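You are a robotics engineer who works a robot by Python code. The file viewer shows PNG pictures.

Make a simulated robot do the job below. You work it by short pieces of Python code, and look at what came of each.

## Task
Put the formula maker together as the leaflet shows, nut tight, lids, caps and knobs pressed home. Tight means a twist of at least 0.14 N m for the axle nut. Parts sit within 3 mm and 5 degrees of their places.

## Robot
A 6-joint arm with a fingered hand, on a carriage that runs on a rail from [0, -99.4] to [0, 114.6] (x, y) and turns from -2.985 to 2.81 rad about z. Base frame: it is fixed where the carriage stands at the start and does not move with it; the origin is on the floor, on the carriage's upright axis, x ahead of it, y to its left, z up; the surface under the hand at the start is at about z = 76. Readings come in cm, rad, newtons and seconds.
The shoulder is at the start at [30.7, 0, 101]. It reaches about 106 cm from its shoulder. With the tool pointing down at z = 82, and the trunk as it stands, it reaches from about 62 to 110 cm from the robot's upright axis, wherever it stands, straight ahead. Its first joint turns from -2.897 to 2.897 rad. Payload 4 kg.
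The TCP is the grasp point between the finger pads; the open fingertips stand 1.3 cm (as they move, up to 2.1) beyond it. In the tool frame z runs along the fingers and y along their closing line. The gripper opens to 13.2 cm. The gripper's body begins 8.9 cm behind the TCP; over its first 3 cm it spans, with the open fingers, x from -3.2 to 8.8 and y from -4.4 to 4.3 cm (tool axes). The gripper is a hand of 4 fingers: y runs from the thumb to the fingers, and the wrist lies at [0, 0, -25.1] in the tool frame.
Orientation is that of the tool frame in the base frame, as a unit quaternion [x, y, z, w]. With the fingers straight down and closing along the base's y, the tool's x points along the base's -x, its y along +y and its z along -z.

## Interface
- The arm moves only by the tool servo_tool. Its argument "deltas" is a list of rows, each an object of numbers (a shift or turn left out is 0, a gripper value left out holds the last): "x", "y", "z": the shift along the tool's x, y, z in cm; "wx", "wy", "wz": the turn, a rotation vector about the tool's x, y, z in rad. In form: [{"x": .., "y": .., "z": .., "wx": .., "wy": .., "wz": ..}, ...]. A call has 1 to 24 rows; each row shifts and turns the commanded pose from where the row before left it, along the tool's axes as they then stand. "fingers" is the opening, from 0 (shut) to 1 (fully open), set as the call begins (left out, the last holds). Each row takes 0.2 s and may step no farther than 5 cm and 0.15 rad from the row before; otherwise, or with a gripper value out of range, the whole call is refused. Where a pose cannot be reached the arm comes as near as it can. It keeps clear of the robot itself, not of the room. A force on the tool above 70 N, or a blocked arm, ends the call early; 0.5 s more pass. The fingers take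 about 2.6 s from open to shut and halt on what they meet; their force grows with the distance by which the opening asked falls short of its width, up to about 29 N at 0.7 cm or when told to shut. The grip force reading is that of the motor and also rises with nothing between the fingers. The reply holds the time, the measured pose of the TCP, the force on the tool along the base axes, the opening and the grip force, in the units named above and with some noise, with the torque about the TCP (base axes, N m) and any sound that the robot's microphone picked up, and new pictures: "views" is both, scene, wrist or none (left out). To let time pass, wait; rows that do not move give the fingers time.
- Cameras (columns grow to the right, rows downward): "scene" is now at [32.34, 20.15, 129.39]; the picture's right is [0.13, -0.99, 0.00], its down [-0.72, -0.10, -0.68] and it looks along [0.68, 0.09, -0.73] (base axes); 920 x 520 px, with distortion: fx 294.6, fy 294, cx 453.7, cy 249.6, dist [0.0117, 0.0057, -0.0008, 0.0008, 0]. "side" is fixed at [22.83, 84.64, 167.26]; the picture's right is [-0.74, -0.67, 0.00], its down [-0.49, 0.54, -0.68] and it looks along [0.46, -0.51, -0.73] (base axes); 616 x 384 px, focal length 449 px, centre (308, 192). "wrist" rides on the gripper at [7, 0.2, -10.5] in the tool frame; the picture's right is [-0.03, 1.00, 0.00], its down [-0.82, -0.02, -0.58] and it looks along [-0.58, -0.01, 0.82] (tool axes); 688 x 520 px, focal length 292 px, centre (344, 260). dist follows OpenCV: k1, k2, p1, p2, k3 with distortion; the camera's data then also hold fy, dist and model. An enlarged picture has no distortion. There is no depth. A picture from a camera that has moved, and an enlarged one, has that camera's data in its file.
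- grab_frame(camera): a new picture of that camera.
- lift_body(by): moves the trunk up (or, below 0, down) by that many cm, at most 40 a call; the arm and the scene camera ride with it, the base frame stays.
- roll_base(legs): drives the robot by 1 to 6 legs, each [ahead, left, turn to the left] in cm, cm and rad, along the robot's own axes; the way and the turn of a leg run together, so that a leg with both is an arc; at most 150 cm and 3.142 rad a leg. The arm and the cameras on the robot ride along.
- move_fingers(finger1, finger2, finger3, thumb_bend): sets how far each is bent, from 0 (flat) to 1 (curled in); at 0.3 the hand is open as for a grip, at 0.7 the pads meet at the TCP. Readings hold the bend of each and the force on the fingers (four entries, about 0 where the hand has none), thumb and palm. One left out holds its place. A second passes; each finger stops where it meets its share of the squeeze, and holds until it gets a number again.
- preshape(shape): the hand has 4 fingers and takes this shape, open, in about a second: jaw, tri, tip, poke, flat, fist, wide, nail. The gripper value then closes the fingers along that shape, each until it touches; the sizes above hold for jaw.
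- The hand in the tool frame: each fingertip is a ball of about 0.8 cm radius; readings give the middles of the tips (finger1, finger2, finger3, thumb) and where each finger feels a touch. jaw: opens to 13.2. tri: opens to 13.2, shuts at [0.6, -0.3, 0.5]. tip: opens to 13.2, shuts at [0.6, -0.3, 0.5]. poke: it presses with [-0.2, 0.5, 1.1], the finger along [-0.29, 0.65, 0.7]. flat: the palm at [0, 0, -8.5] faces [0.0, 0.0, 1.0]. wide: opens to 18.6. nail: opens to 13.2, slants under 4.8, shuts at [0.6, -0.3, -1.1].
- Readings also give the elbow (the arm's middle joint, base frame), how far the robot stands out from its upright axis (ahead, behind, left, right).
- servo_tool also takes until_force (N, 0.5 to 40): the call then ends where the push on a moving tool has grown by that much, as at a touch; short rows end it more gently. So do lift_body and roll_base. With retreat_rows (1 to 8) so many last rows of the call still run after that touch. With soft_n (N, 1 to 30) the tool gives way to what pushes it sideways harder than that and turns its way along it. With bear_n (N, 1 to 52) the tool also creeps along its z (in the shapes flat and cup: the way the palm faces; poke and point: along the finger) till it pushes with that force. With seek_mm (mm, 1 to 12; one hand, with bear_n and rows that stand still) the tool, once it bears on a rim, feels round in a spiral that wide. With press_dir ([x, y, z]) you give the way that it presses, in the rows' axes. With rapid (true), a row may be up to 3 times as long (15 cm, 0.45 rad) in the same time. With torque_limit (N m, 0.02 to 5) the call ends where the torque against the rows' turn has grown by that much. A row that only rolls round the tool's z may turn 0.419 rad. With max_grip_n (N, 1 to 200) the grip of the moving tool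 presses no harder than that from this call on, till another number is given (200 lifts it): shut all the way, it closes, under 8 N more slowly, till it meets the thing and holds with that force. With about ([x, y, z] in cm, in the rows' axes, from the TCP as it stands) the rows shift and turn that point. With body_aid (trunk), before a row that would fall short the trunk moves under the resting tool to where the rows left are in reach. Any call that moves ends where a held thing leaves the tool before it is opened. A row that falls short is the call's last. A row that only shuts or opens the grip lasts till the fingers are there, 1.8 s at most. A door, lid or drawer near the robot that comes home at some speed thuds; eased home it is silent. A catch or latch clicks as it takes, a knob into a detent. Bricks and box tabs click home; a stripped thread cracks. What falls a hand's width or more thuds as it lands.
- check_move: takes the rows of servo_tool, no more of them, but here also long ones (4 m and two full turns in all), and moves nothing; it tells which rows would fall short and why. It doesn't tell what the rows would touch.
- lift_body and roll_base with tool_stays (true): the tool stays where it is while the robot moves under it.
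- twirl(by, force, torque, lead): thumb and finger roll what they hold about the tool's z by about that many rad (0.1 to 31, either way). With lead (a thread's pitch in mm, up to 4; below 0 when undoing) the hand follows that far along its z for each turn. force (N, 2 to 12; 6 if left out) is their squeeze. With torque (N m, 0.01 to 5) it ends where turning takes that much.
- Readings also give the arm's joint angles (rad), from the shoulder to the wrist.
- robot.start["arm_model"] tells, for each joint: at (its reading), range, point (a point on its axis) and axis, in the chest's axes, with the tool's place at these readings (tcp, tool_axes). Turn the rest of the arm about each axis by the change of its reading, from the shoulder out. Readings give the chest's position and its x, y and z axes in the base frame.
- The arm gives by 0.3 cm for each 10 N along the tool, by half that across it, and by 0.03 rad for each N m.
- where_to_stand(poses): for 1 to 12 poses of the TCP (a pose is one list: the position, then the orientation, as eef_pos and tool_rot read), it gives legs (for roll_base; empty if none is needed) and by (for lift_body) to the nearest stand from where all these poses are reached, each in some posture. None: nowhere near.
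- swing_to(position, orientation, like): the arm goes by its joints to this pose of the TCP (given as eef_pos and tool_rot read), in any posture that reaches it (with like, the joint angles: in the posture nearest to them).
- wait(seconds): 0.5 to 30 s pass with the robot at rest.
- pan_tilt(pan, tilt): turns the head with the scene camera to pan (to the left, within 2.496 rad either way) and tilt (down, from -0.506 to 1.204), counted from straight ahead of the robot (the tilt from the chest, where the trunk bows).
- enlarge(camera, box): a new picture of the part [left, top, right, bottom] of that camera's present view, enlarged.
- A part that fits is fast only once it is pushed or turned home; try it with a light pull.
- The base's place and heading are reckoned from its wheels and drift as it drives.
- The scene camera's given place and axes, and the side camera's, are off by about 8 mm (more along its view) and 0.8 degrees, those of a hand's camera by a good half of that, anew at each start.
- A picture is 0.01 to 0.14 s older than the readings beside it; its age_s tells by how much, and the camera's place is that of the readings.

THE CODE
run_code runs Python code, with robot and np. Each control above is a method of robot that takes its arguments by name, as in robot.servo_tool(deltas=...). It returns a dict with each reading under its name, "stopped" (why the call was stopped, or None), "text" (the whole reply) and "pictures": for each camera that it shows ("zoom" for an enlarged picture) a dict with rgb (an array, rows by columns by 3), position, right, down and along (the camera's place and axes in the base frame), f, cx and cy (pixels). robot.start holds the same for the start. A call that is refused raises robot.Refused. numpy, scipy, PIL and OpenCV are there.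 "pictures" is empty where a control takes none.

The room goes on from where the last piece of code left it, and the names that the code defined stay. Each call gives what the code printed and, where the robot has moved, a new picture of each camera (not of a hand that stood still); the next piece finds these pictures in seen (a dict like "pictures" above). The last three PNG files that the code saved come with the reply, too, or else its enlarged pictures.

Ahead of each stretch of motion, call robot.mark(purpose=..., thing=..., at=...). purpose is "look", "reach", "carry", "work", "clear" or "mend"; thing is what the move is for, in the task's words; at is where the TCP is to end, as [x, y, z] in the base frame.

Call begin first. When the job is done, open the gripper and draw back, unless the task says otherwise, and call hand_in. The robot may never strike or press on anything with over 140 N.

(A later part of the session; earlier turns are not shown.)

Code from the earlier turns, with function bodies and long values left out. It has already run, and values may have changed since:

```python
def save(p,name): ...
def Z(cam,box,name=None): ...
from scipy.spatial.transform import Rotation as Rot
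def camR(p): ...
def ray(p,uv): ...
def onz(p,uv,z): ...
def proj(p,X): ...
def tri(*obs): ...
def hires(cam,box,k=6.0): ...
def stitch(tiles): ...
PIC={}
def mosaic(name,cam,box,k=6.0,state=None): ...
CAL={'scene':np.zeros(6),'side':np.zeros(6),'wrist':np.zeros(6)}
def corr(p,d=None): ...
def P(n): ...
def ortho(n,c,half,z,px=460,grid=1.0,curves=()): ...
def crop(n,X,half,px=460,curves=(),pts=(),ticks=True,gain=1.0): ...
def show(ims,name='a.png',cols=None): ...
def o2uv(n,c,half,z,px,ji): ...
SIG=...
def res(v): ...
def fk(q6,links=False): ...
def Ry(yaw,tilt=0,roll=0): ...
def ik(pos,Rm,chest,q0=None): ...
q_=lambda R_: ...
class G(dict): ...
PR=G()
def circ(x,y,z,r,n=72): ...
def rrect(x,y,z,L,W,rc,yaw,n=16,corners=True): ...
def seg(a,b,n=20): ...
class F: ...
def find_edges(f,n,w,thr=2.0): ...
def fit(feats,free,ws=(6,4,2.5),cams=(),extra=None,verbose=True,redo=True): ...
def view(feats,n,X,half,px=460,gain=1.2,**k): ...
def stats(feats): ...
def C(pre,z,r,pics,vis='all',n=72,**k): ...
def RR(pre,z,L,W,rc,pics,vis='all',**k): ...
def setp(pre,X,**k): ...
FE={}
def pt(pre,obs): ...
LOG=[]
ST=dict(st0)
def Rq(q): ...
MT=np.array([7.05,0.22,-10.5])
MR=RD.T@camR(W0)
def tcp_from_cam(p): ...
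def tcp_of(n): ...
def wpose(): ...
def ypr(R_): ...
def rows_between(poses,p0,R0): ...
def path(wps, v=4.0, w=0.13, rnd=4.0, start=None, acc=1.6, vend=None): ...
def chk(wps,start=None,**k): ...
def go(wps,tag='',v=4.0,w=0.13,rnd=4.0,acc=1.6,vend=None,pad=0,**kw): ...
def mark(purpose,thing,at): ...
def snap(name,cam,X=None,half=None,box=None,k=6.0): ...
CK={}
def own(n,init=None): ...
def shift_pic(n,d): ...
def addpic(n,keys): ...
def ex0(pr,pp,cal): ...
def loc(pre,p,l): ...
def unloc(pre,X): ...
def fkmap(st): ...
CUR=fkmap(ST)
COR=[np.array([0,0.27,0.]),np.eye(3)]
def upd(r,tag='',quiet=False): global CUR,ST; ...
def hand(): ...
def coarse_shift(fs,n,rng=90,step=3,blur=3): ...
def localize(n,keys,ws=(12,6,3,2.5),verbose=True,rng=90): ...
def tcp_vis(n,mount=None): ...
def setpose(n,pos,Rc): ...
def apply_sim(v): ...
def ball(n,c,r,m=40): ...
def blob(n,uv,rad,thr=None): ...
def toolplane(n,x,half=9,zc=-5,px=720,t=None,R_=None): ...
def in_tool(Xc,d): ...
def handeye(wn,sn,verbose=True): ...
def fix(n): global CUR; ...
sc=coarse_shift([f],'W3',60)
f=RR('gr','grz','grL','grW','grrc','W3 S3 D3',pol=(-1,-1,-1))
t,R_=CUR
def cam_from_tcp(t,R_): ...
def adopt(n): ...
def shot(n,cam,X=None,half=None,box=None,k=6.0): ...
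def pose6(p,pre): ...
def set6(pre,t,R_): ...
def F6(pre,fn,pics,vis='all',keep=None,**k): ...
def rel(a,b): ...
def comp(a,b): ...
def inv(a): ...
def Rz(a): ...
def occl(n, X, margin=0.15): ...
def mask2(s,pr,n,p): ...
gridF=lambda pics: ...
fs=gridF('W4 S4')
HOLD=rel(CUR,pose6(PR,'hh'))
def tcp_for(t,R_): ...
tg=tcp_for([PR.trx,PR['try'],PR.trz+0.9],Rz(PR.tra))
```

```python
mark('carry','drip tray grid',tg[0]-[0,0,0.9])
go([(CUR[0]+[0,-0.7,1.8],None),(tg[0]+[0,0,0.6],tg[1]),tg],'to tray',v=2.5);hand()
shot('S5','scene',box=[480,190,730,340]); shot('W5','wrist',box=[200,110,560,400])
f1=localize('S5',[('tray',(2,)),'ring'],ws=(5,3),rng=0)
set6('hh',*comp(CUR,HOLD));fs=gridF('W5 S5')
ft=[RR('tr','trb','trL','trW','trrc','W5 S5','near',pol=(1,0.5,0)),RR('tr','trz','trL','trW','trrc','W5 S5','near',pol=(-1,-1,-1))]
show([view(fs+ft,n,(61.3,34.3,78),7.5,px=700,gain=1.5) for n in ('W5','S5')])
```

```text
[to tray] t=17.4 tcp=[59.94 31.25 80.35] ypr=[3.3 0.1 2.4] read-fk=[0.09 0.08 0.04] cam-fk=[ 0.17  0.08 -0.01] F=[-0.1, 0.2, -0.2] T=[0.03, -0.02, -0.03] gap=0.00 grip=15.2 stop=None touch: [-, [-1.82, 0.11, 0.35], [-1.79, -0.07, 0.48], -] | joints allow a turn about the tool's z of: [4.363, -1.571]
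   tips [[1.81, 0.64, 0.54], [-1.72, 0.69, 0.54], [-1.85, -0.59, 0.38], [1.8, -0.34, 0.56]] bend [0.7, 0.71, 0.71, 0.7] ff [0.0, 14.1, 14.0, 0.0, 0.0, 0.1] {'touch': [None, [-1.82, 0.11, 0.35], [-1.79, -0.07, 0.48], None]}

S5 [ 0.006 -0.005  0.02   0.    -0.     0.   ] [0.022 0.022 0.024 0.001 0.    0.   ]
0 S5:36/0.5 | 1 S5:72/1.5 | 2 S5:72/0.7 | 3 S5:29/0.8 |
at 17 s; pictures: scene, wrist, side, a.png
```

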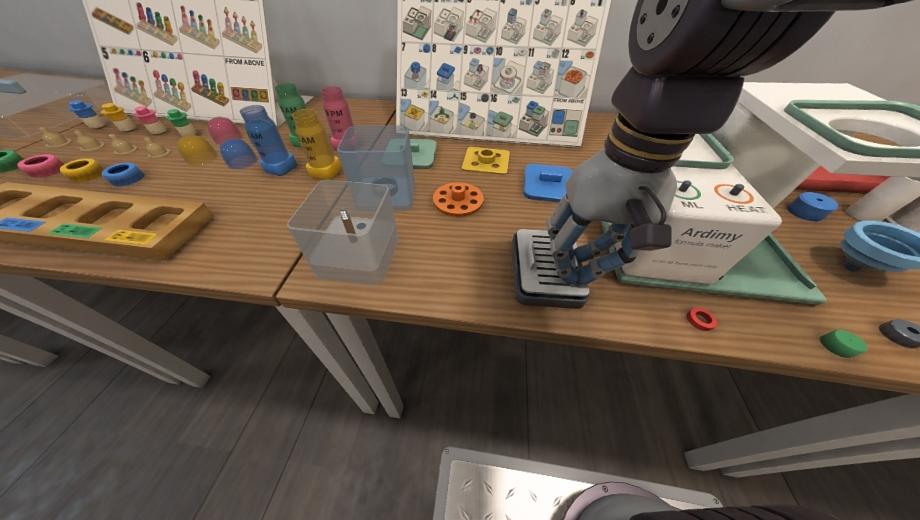

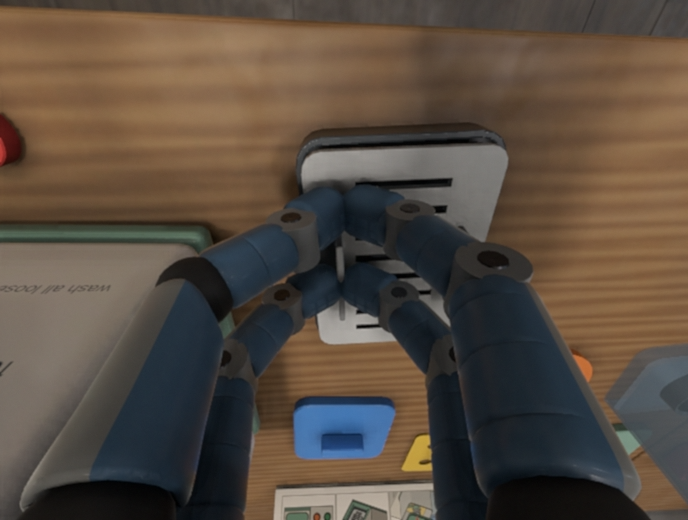

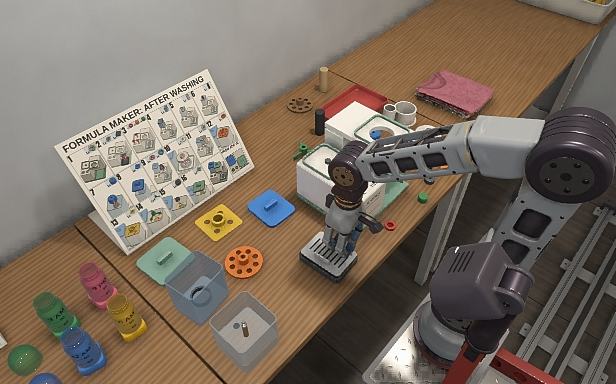

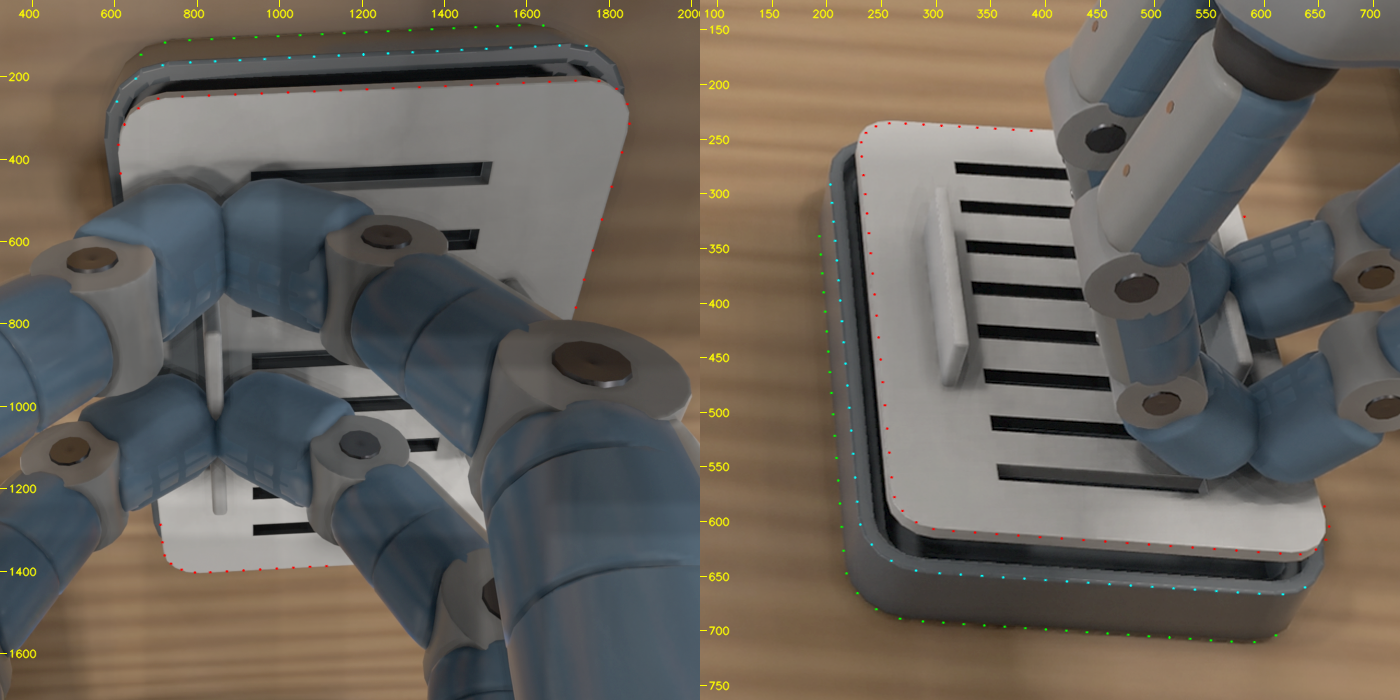

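```python
shot('D5','side',box=[285,225,375,290]);CAL['D5'][:]=0;SIG['D5']=np.array([.02,.02,.02,.0002,.0002,.0002])
fs=gridF('W5 S5 D5')
fit(fs+ft,'hhx hhy hhz hha hhp hhq',ws=(10,6,3,2.5),cams=('W5',));stats(fs+ft)
fix('W5');HOLD=rel(CUR,pose6(PR,'hh'));print(HOLD[0],[PR.trx,PR['try'],PR.trz,PR.tra])
tg=tcp_for([PR.trx,PR['try'],PR.trz],Rz(PR.tra));print(tg[0],ypr(tg[1]))
show([view(fs+ft,n,(61.3,34.3,78),7.5,px=500,gain=1.5) for n in ('W5','S5','D5')])
```

```text
hhx=61.23(0.01) hhy=34.23(0.01) hhz=79.25(0.02) hha=3.48(0.09) hhp=-0.02(0.09) hhq=0.07(0.20)
W5 [ 0.133  0.026 -0.02  -0.     0.    -0.   ] [0.024 0.019 0.02  0.001 0.001 0.001]
0 W5:45/0.1 S5:50/0.3 D5:64/0.3 | 1 W5:13/1.9 S5:35/0.5 | 2 W5:12/0.2 S5:29/0.6 | 
fix W5 tcp [59.949 31.386 80.385] [3.297 0.061 2.376] cor [ 0.044  0.21  -0.043] [ 0.448  1.814 -0.338]
[-1.443  2.714  1.243] [np.float64(61.28260687220485), np.float64(34.252251920587675), np.float64(78.2444968506276), np.float64(3.7645210392169726)]
[60.017 31.406 79.38 ] [3.583 0.082 2.304]
at 17 s; pictures: a.png
```

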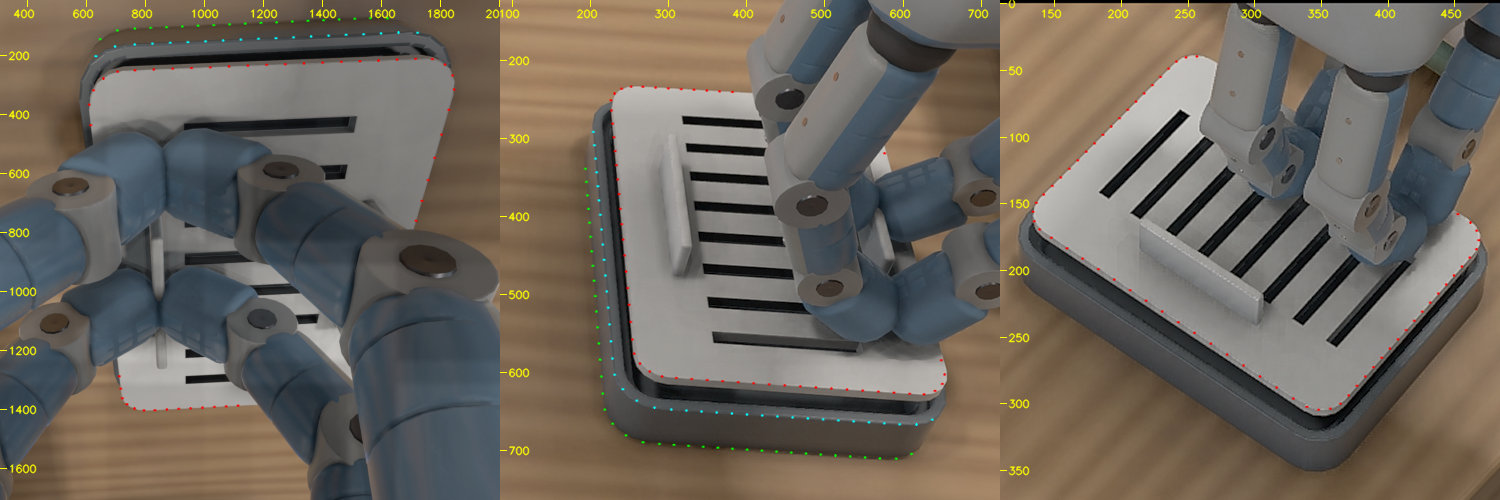

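```python
def lower(tg,over=0.3,f=4,step=0.3,tag='lower',lead=0.35,**kw):
    # side correction first (within the top part of the way), then straight down till touch
    p0,R0=CUR;t,R_=tg;dz=p0[2]-t[2];mid=np.array([t[0],t[1],p0[2]-min(lead*dz,1.5)])
    n0=max(1,int(np.ceil(np.linalg.norm(mid-p0)/max(step,0.5))));from scipy.spatial.transform import Slerp
    sl=Slerp([0,1],Rot.from_matrix([R0,R_]));poses=[(p0+(mid-p0)*(i+1)/n0,sl((i+1)/n0).as_matrix()) for i in range(n0)]
    n=int(np.ceil((mid[2]-t[2]+over)/step));poses+=[(np.array([t[0],t[1],mid[2]-(mid[2]-t[2]+over)*(i+1)/n]),R_) for i in range(n)]
    return upd(robot.servo_tool(deltas=rows_between(poses,*CUR),until_force=f,**kw),tag)
mark('carry','drip tray grid',tg[0])
lower(tg,over=0.35,f=4,step=0.2);hand()
shot('S6','scene',box=[495,215,610,315]); shot('W6','wrist',box=[270,110,530,370])
set6('hh',*comp(CUR,HOLD));fs=gridF('W6 S6')
show([crop(n,(61.3,34.3,78),7.5,px=700,gain=1.5) for n in ('W6','S6')])
```

```text
[lower] t=19.5 tcp=[60.02 31.49 79.29] ypr=[3.8 0.1 2.2] read-fk=[0.04 0.1  0.12] cam-fk=[0.05 0.11 0.08] F=[0.1, 0.1, 2.1] T=[-0.01, -0.04, -0.03] gap=0.00 grip=15.3 stop=stopped in row 7: the force on the tool changed by as much as was asked; the commanded pose now lies on the row's line, as far along as the tool got touch: [-, [-1.81, 0.14, 0.33], [-1.78, -0.09, 0.4], -] | joints allow a turn about the tool's z of: [4.363, -1.571] | stopped in row 7: the force on the tool changed by as much as was asked; the commanded pose now lies on the row's line, as far along as the tool got
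   tips [[1.81, 0.64, 0.54], [-1.87, 0.74, 0.37], [-1.85, -0.59, 0.38], [1.8, -0.34, 0.56]] bend [0.7, 0.71, 0.71, 0.7] ff [0.0, 14.2, 14.2, 0.1, 0.0, 0.0] {'touch': [None, [-1.81, 0.14, 0.33], [-1.78, -0.09, 0.4], None]}
at 20 s; pictures: scene, wrist, side, a.png
```

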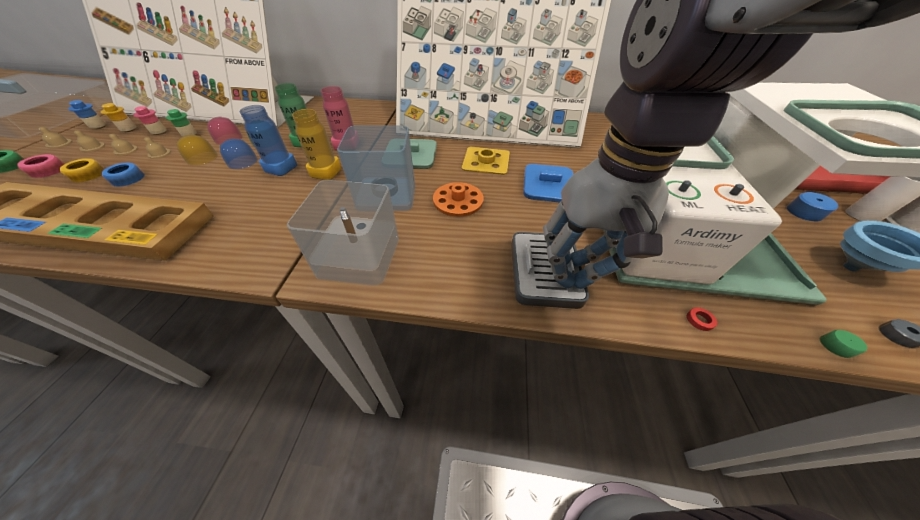

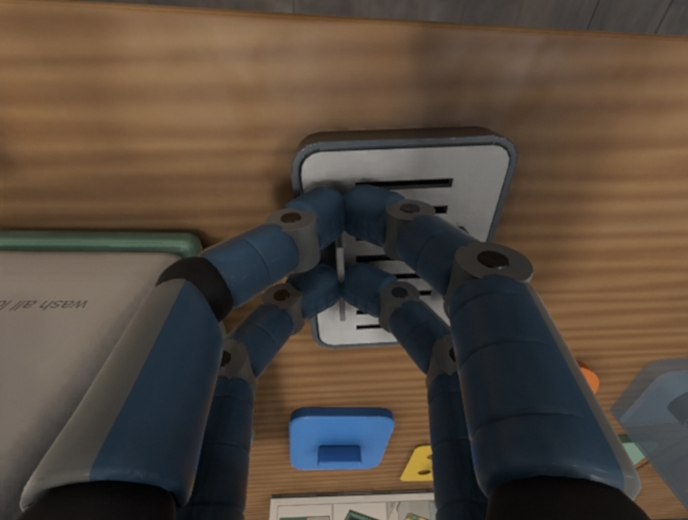

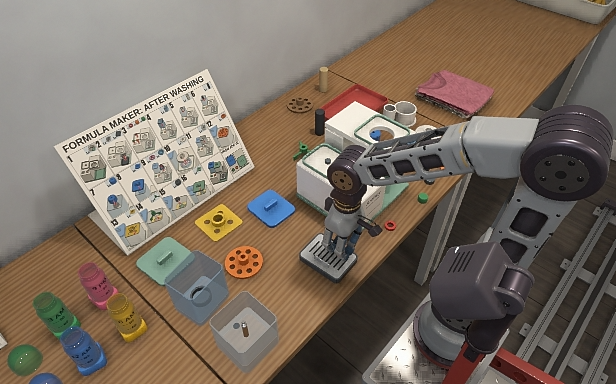

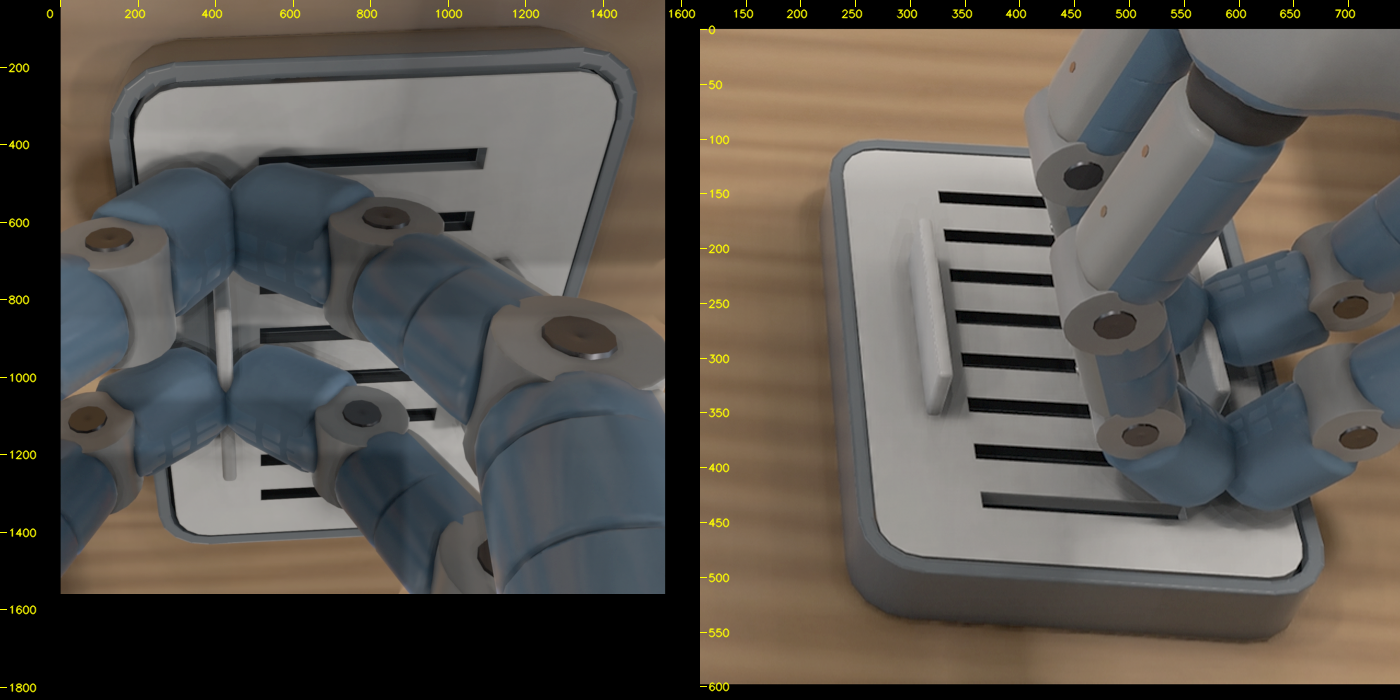

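```python
PR.update(bpx=0,bpy=0)
mx=(PR.MLx+PR.HTx)/2
print({k:round(float(PR[k]),2) for k in 'MLx MLy MLz HTx HTy hox hoy hoz csx csy csz csb csa tsx tsy tsa gkx gky gkz knR rgx rgy rgz tz'.split()})
show([ortho(n,(63,8),8.5,77.7,px=520,grid=0.5) for n in ('S0','S2','W0','W1','S1','D0')],'a.png',3)
```

```text
{'MLx': 64.54, 'MLy': 21.8, 'MLz': 89.46, 'HTx': 64.53, 'HTy': 16.59, 'hox': 67.74, 'hoy': 6.97, 'hoz': 95.27, 'csx': 67.84, 'csy': 6.99, 'csz': 96.05, 'csb': 95.4, 'csa': -0.35, 'tsx': 75.08, 'tsy': 19.05, 'tsa': -0.3, 'gkx': 54.88, 'gky': 2.21, 'gkz': 78.03, 'knR': 1.35, 'rgx': 55.99, 'rgy': 15.87, 'rgz': 77.31, 'tz': 76.49}
at 20 s; pictures: a.png
```

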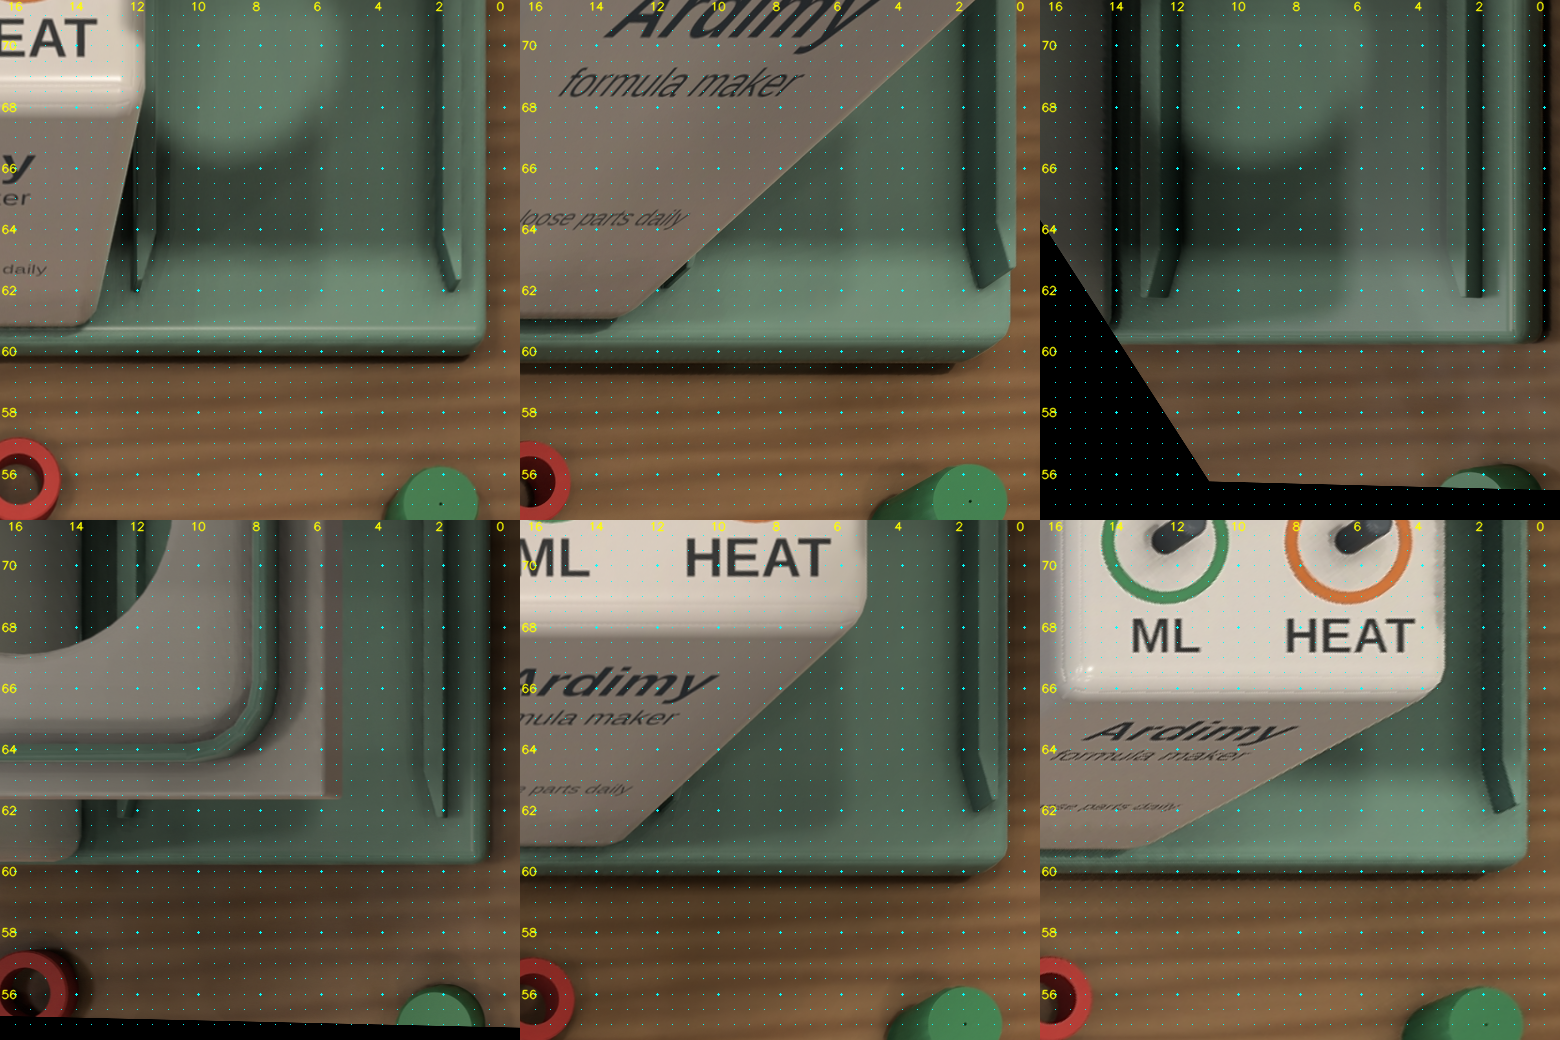

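```python
def upd(r,tag='',quiet=False):
    global ST,CUR
    ST={k:v for k,v in r.items() if k!='pictures'}; ST['wpose']=wpose(); ST['tag']=tag; LOG.append(ST)
    p,R_=fkmap(ST); CUR=(p+COR[0],COR[1]@R_); pc,Rc=tcp_from_cam(ST['wpose'])
    if not quiet:
        known=('clock','eef_pos','tool_rot','contact_force','ft_torque','finger_gap','grip_force','shape','bend','finger forces','fingertips','joint angles','elbow','trunk travel','robot x','stands out','chest','head pan','joints allow','touch:')
        ex=[l for l in r['text'].split('\n') if not l.startswith(known) and l!=r['stopped']]
        print('[%s] t=%.1f tcp=%s ypr=%s rd=%s F=%s T=%s gap=%.2f grip=%.1f stop=%s %s'%(tag,r['clock'],np.round(CUR[0],2),np.round(ypr(CUR[1]),1),np.round((np.array(r['eef_pos'])+pc)/2-CUR[0],2),r['contact_force'],r['ft_torque'],r['finger_gap'],r['grip_force'],r['stopped'],' | '.join(ex)))
    return r
def hand(): print('   tips',ST['fingertips'],'bend',ST['bend'],'ff',ST['finger forces'],ST.get('touch',''))
def release(gap,wps,tag='release',full=13.2,**k):
    poses=path(wps,**k); rows=[{'x':0.0}]+rows_between(poses,*CUR)
    return upd(robot.servo_tool(deltas=rows,fingers=gap/full),tag)
mark('clear','drip tray grid',CUR[0]+[0,0,3])
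release(1.6,[(CUR[0]+[0,0.1,3.2],None)],v=2.0);hand()
Rg=Ry(PR.tra,-3);g=loc('tr',PR,(-3.9,0,78.05));g[0]-=0.03;print(g)
mark('reach','drip tray',g)
go([(g+[-0.2,0,4.6],Rg)],'over tray',v=1.0,acc=0.6,fingers=10.4/13.2);hand()
shot('S7','scene',box=[480,150,660,330]); shot('W7','wrist',box=[170,120,520,420])
ft=[RR('tr','trb','trL','trW','trrc','W7 S7','near',pol=(1,0.5,0)),RR('tr','trz','trL','trW','trrc','W7 S7','far',pol=(1,0,-1)),RR('tr','trz','grL','grW','grrc','W7 S7',pol=(-1,-1,-1))]
fit(ft,'trx try tra',ws=(14,8,4,3),cams=('W7',));stats(ft);fix('W7')
show([view(ft,n,(61.3,34.3,78),7.5,px=600,gain=1.5) for n in ('W7','S7')])
```

```text
[release] t=22.1 tcp=[59.98 31.68 82.36] ypr=[3.8 0.1 2.3] rd=[-0.04 -0.09  0.12] F=[0.0, -0.6, 0.0] T=[0.0, 0.01, -0.04] gap=1.53 grip=0.1 stop=None 
   tips [[1.76, 1.59, 0.5], [-1.8, 1.65, 0.52], [-1.88, -1.66, 0.45], [1.81, -1.59, 0.51]] bend [0.65, 0.65, 0.65, 0.66] ff [0.0, 0.0, 0.0, 0.0, 0.0, 0.0] 
[57.361 33.996 78.05 ]
[over tray] t=23.8 tcp=[57.23 33.81 82.58] ypr=[ 3.8 -2.9 -0.2] rd=[ 0.05 -0.18  0.06] F=[0.2, 0.1, -0.8] T=[-0.02, -0.01, 0.02] gap=9.94 grip=0.0 stop=None 
   tips [[1.78, 5.91, 0.59], [-1.85, 5.86, 0.53], [-1.87, -5.84, 0.47], [1.86, -5.95, 0.59]] bend [0.39, 0.39, 0.39, 0.42] ff [0.0, 0.0, 0.1, 0.0, 0.1, 0.0] 
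trx=61.31(0.01) try=34.22(0.01) tra=3.84(0.08)
W7 [-0.077  0.055 -0.005  0.    -0.001 -0.   ] [0.026 0.021 0.014 0.001 0.001 0.001]
0 W7:0/0.0 S7:5/1.2 | 1 W7:55/1.0 S7:20/0.3 | 2 W7:80/0.4 S7:46/0.3 | 
fix W7 tcp [57.267 33.731 82.614] [ 3.766 -2.883 -0.214] cor [ 0.086  0.128 -0.005] [ 0.032  1.928 -0.651]
at 24 s; pictures: scene, wrist, side, a.png
```

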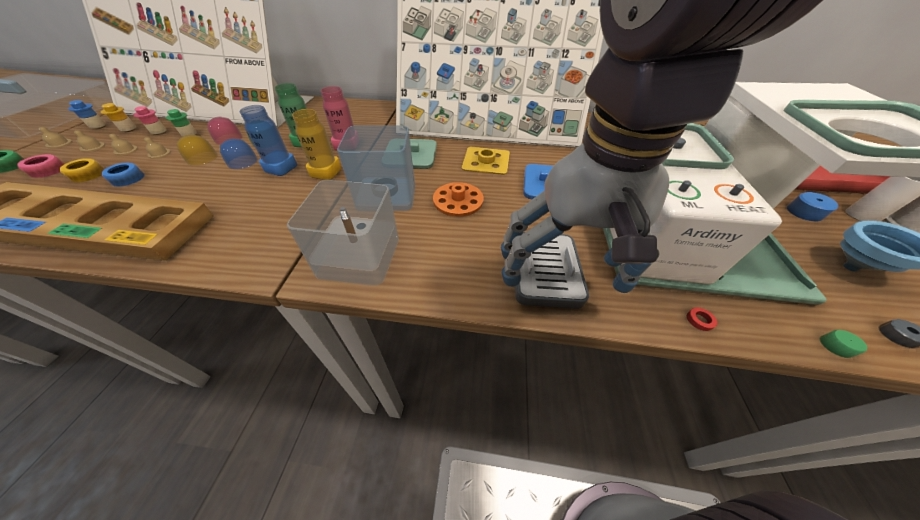

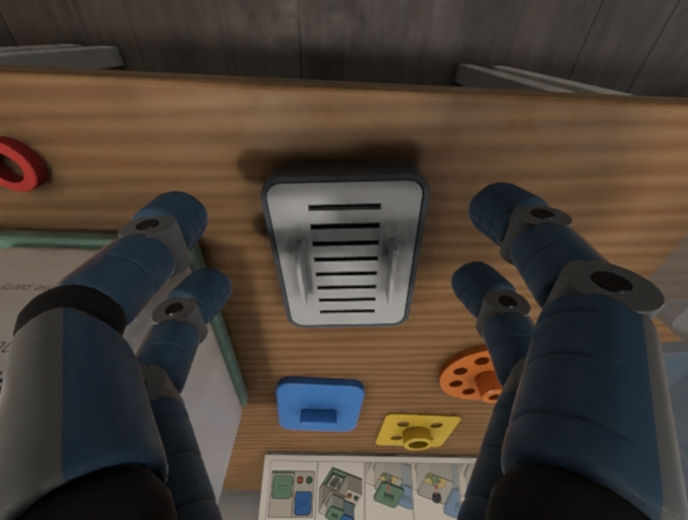

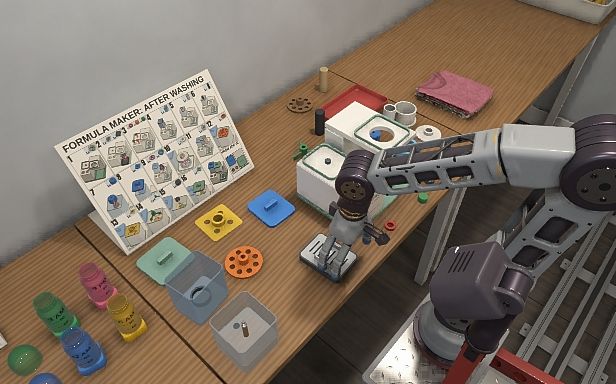

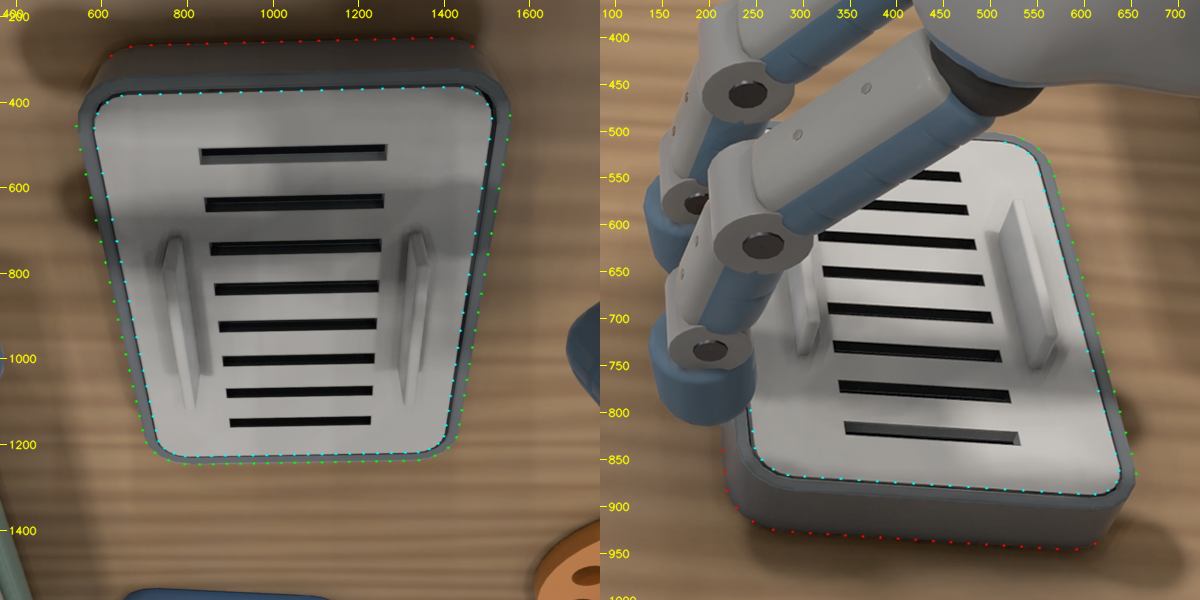

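```python
Rg=Ry(PR.tra,-3);g=loc('tr',PR,(-3.9,0,78.05));g[0]-=0.03
mark('reach','drip tray',g)
go([(g+[0,0,2.2],Rg),(g,Rg)],'down',v=1.5,acc=0.8,rnd=1);hand()
upd(robot.move_fingers(finger2=0.47,finger3=0.47),'pinch');hand()
shot('W8','wrist',box=[170,60,520,400]);shot('S8','scene',box=[480,200,640,330])
show([view([RR('tr','trz','grL','grW','grrc',[n],pol=(-1,-1,-1))],n,(60,34.3,78),8.5,px=600,gain=1.5) for n in ('W8','S8')])
```

```text
[down] t=25.2 tcp=[57.39 34.11 78.13] ypr=[ 3.8 -3.1  0.3] rd=[-0.02 -0.08  0.08] F=[0.0, -0.5, -0.9] T=[-0.01, 0.03, 0.0] gap=10.36 grip=0.0 stop=None 
   tips [[1.78, 5.91, 0.59], [-1.85, 5.86, 0.53], [-1.87, -5.84, 0.47], [1.86, -5.95, 0.59]] bend [0.39, 0.39, 0.39, 0.39] ff [0.0, 0.1, 0.0, 0.0, 0.0, 0.0] 
[pinch] t=26.4 tcp=[57.39 34.13 78.13] ypr=[ 3.8 -3.1  0.3] rd=[-0.01 -0.11  0.08] F=[-0.5, -0.7, -0.3] T=[0.03, -0.03, 0.0] gap=10.43 grip=2.9 stop=None mean force: [0.06, 0.0, 0.11]
   tips [[1.78, 5.91, 0.59], [-1.82, 5.32, 0.62], [-1.81, -4.85, 0.63], [1.86, -5.95, 0.59]] bend [0.39, 0.43, 0.45, 0.39] ff [0.0, 2.9, 2.9, 0.0, 0.0, 0.1] [None, [-1.77, 4.75, 0.6], [-1.78, -4.26, 0.62], None]
at 26 s; pictures: scene, wrist, side, a.png
```

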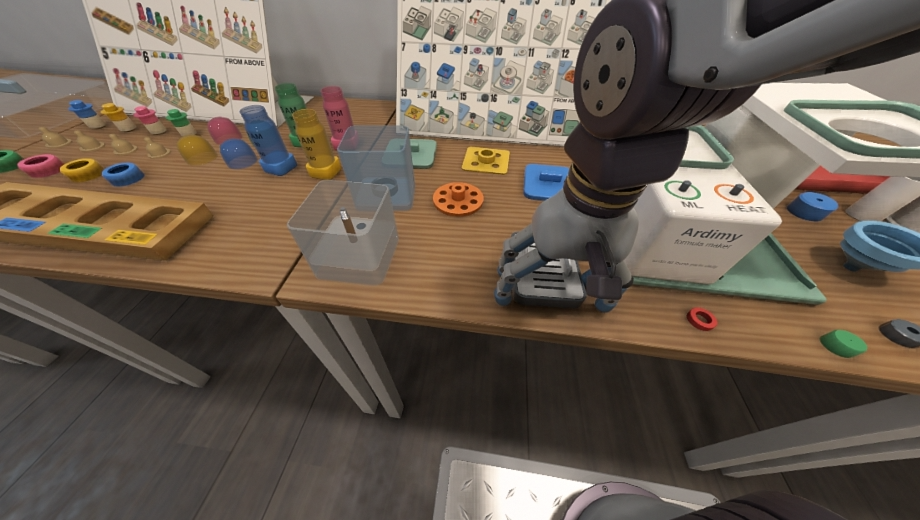

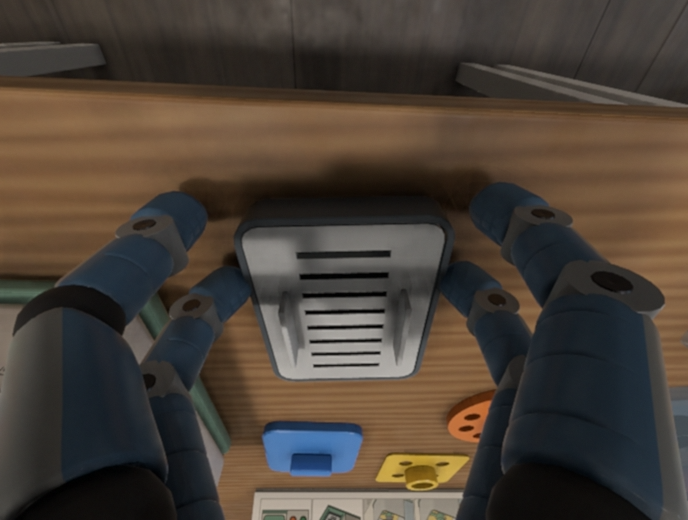

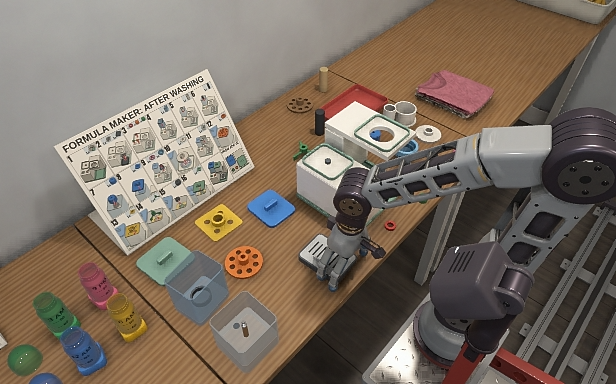

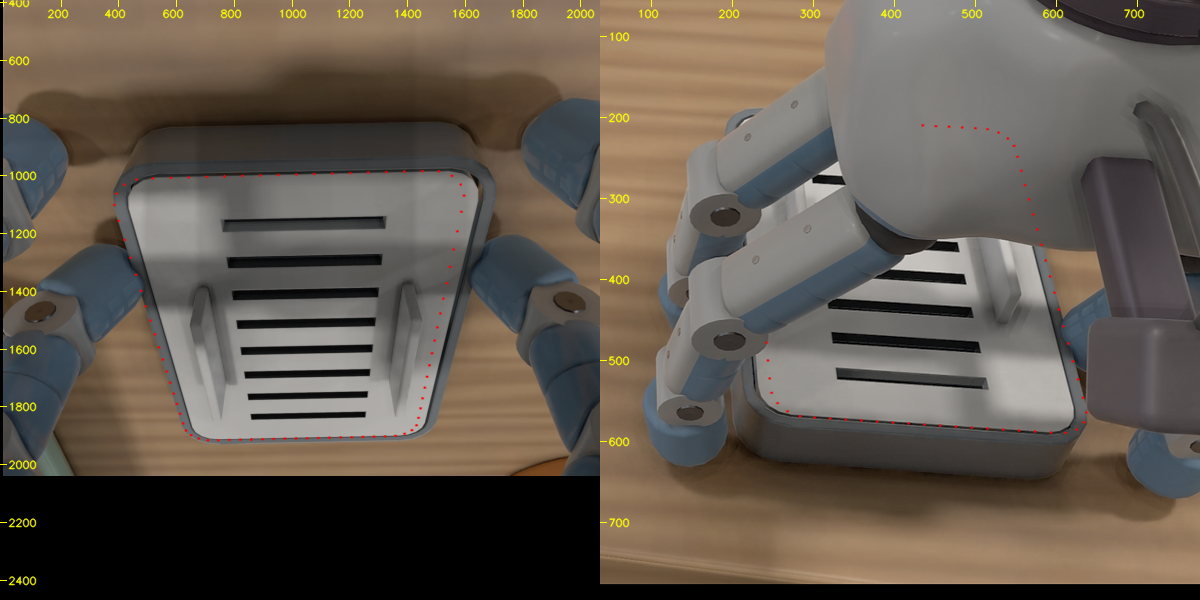

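```python
mark('carry','drip tray',CUR[0]+[0,0,1])
go([(CUR[0]+[0,0,1.0],None)],'lift',v=0.35,acc=0.3);hand()
shot('W9','wrist',box=[200,150,490,400]);shot('S9','scene',box=[480,200,640,330]);shot('D9','side',box=[285,225,375,290])
trayF=lambda pics:[F6('hh',lambda p:rrect(0,0,0,p.grL,p.grW,p.grrc,0),pics,pol=(-1,-1,-1)),F6('hh',lambda p:rrect(0,0,p.trb-p.trz,p.trL,p.trW,p.trrc,0),pics,'near',pol=(1,0.5,0))]
set6('hh',[PR.trx,PR['try']+0.35,PR.trz+0.9],Rz(PR.tra));fs=trayF('W9 S9 D9')
show([view(fs,n,(60,34.3,79),8.5,px=500,gain=1.5) for n in ('W9','S9','D9')])
```

```text
[lift] t=27.7 tcp=[57.4  34.12 79.14] ypr=[ 3.9 -3.2  0.3] rd=[-0.07 -0.08  0.12] F=[1.0, -0.7, 0.0] T=[0.0, 0.02, 0.01] gap=10.43 grip=3.2 stop=None 
   tips [[1.78, 5.91, 0.59], [-1.83, 5.38, 0.58], [-1.81, -4.85, 0.63], [1.86, -5.95, 0.59]] bend [0.39, 0.42, 0.45, 0.42] ff [0.1, 3.0, 3.0, 0.1, 0.0, 0.1] [None, [-1.83, 4.82, 0.59], [-1.82, -4.16, 0.58], None]
at 28 s; pictures: scene, wrist, side, a.png
```

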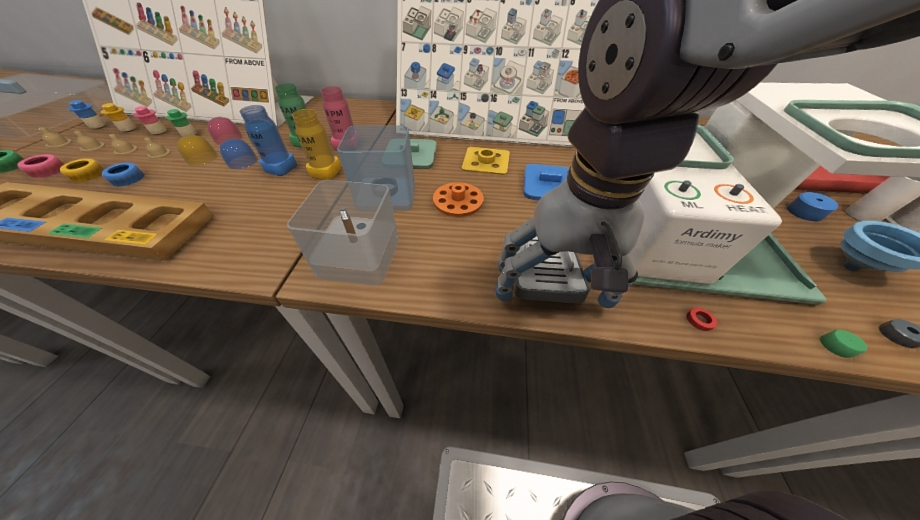

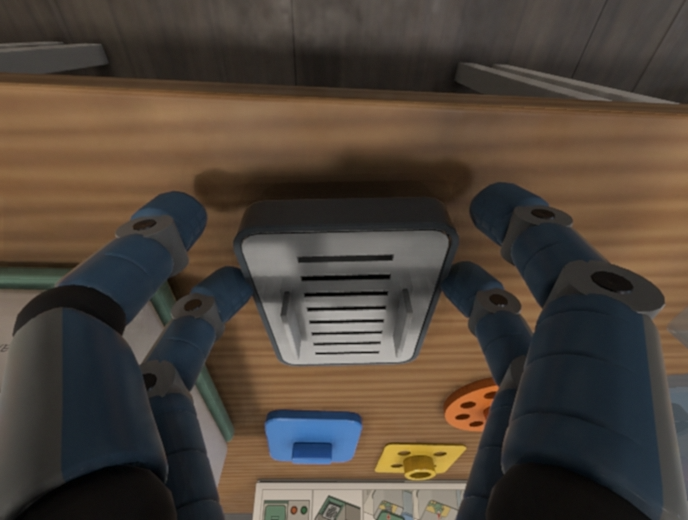

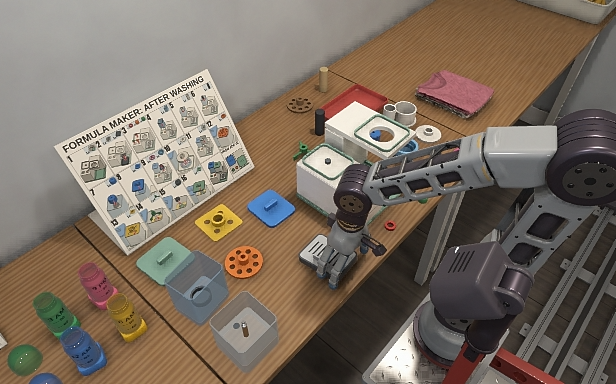

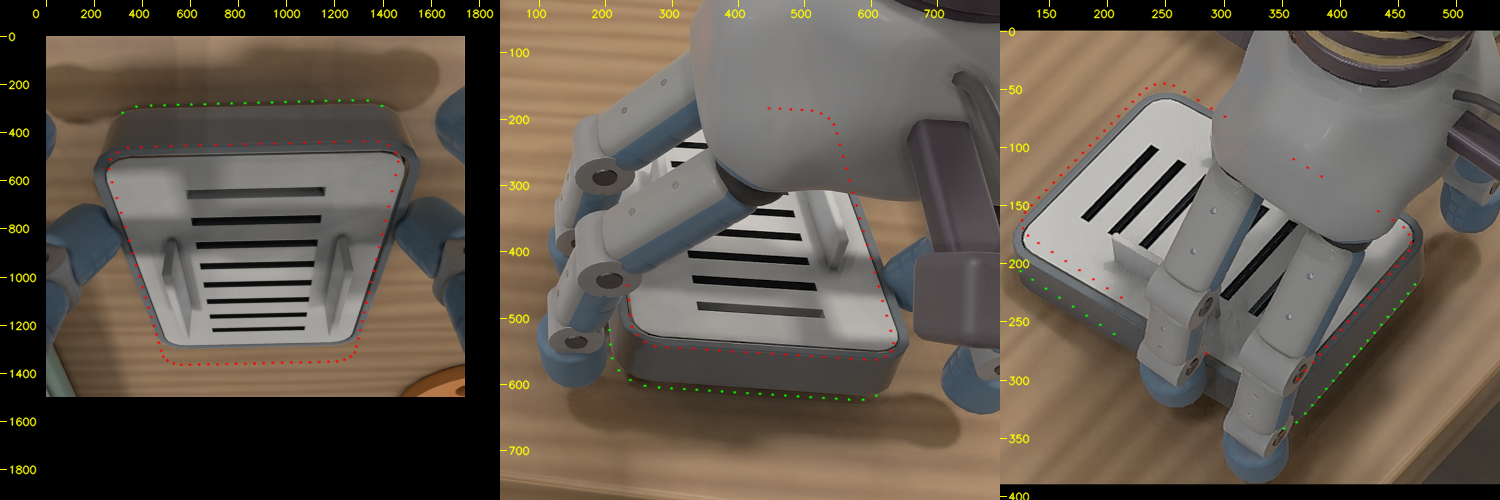

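```python
mark('mend','drip tray',CUR[0]-[0,0,1])
go([(CUR[0]-[0,0,1.05],None)],'level',v=0.4,acc=0.35);hand()
upd(robot.move_fingers(finger1=0.5,thumb_bend=0.52),'near pair');hand()
shot('W10','wrist',box=[200,150,490,400]);shot('S10','scene',box=[480,200,640,330]);shot('D10','side',box=[285,225,375,290])
set6('hh',[PR.trx,PR['try']+0.35,PR.trz],Rz(PR.tra));fs=trayF('W10 S10 D10')
fit(fs,'hhx hhy hhz hha hhp hhq',ws=(14,8,4,3));stats(fs)
show([view(fs,n,(60,34.3,79),8.5,px=500,gain=1.5) for n in ('W10','S10','D10')])
```

```text
[level] t=28.9 tcp=[57.45 34.15 78.08] ypr=[ 3.8 -3.2  0.3] rd=[-0.07 -0.03  0.08] F=[-0.5, 0.0, 0.7] T=[0.01, -0.04, 0.0] gap=10.43 grip=3.0 stop=None 
   tips [[1.78, 5.91, 0.59], [-1.83, 5.38, 0.58], [-1.81, -4.85, 0.63], [1.86, -5.95, 0.59]] bend [0.39, 0.42, 0.45, 0.42] ff [0.0, 3.0, 3.2, 0.0, 0.0, 0.1] [None, [-1.88, 4.82, 0.63], [-1.83, -4.24, 0.66], None]
[near pair] t=30.2 tcp=[57.41 34.14 78.1 ] ypr=[ 3.8 -3.2  0.4] rd=[-0.04 -0.02  0.07] F=[0.3, -0.7, 0.4] T=[0.03, -0.1, -0.03] gap=7.33 grip=7.7 stop=None mean force: [0.3, -0.41, -0.06]
   tips [[1.73, 4.83, 0.6], [-1.83, 5.56, 0.54], [-1.77, -4.76, 0.64], [1.73, -3.96, 0.54]] bend [0.45, 0.41, 0.46, 0.5] ff [2.9, 4.2, 2.0, 0.0, 6.8, 0.1] [[1.64, 4.26, 0.66], [-1.82, 5.0, 0.48], [-1.77, -4.03, 0.64], [1.64, -3.51, 0.4]]
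hhx=61.30(0.01) hhy=34.79(0.01) hhz=78.35(0.01) hha=3.45(0.08) hhp=0.23(0.06) hhq=-0.63(0.11)
0 W10:77/0.4 S10:28/1.2 D10:54/0.8 | 1 W10:1/1.1 S10:0/0.0 D10:9/0.1 |
at 30 s; pictures: scene, wrist, side, a.png
```

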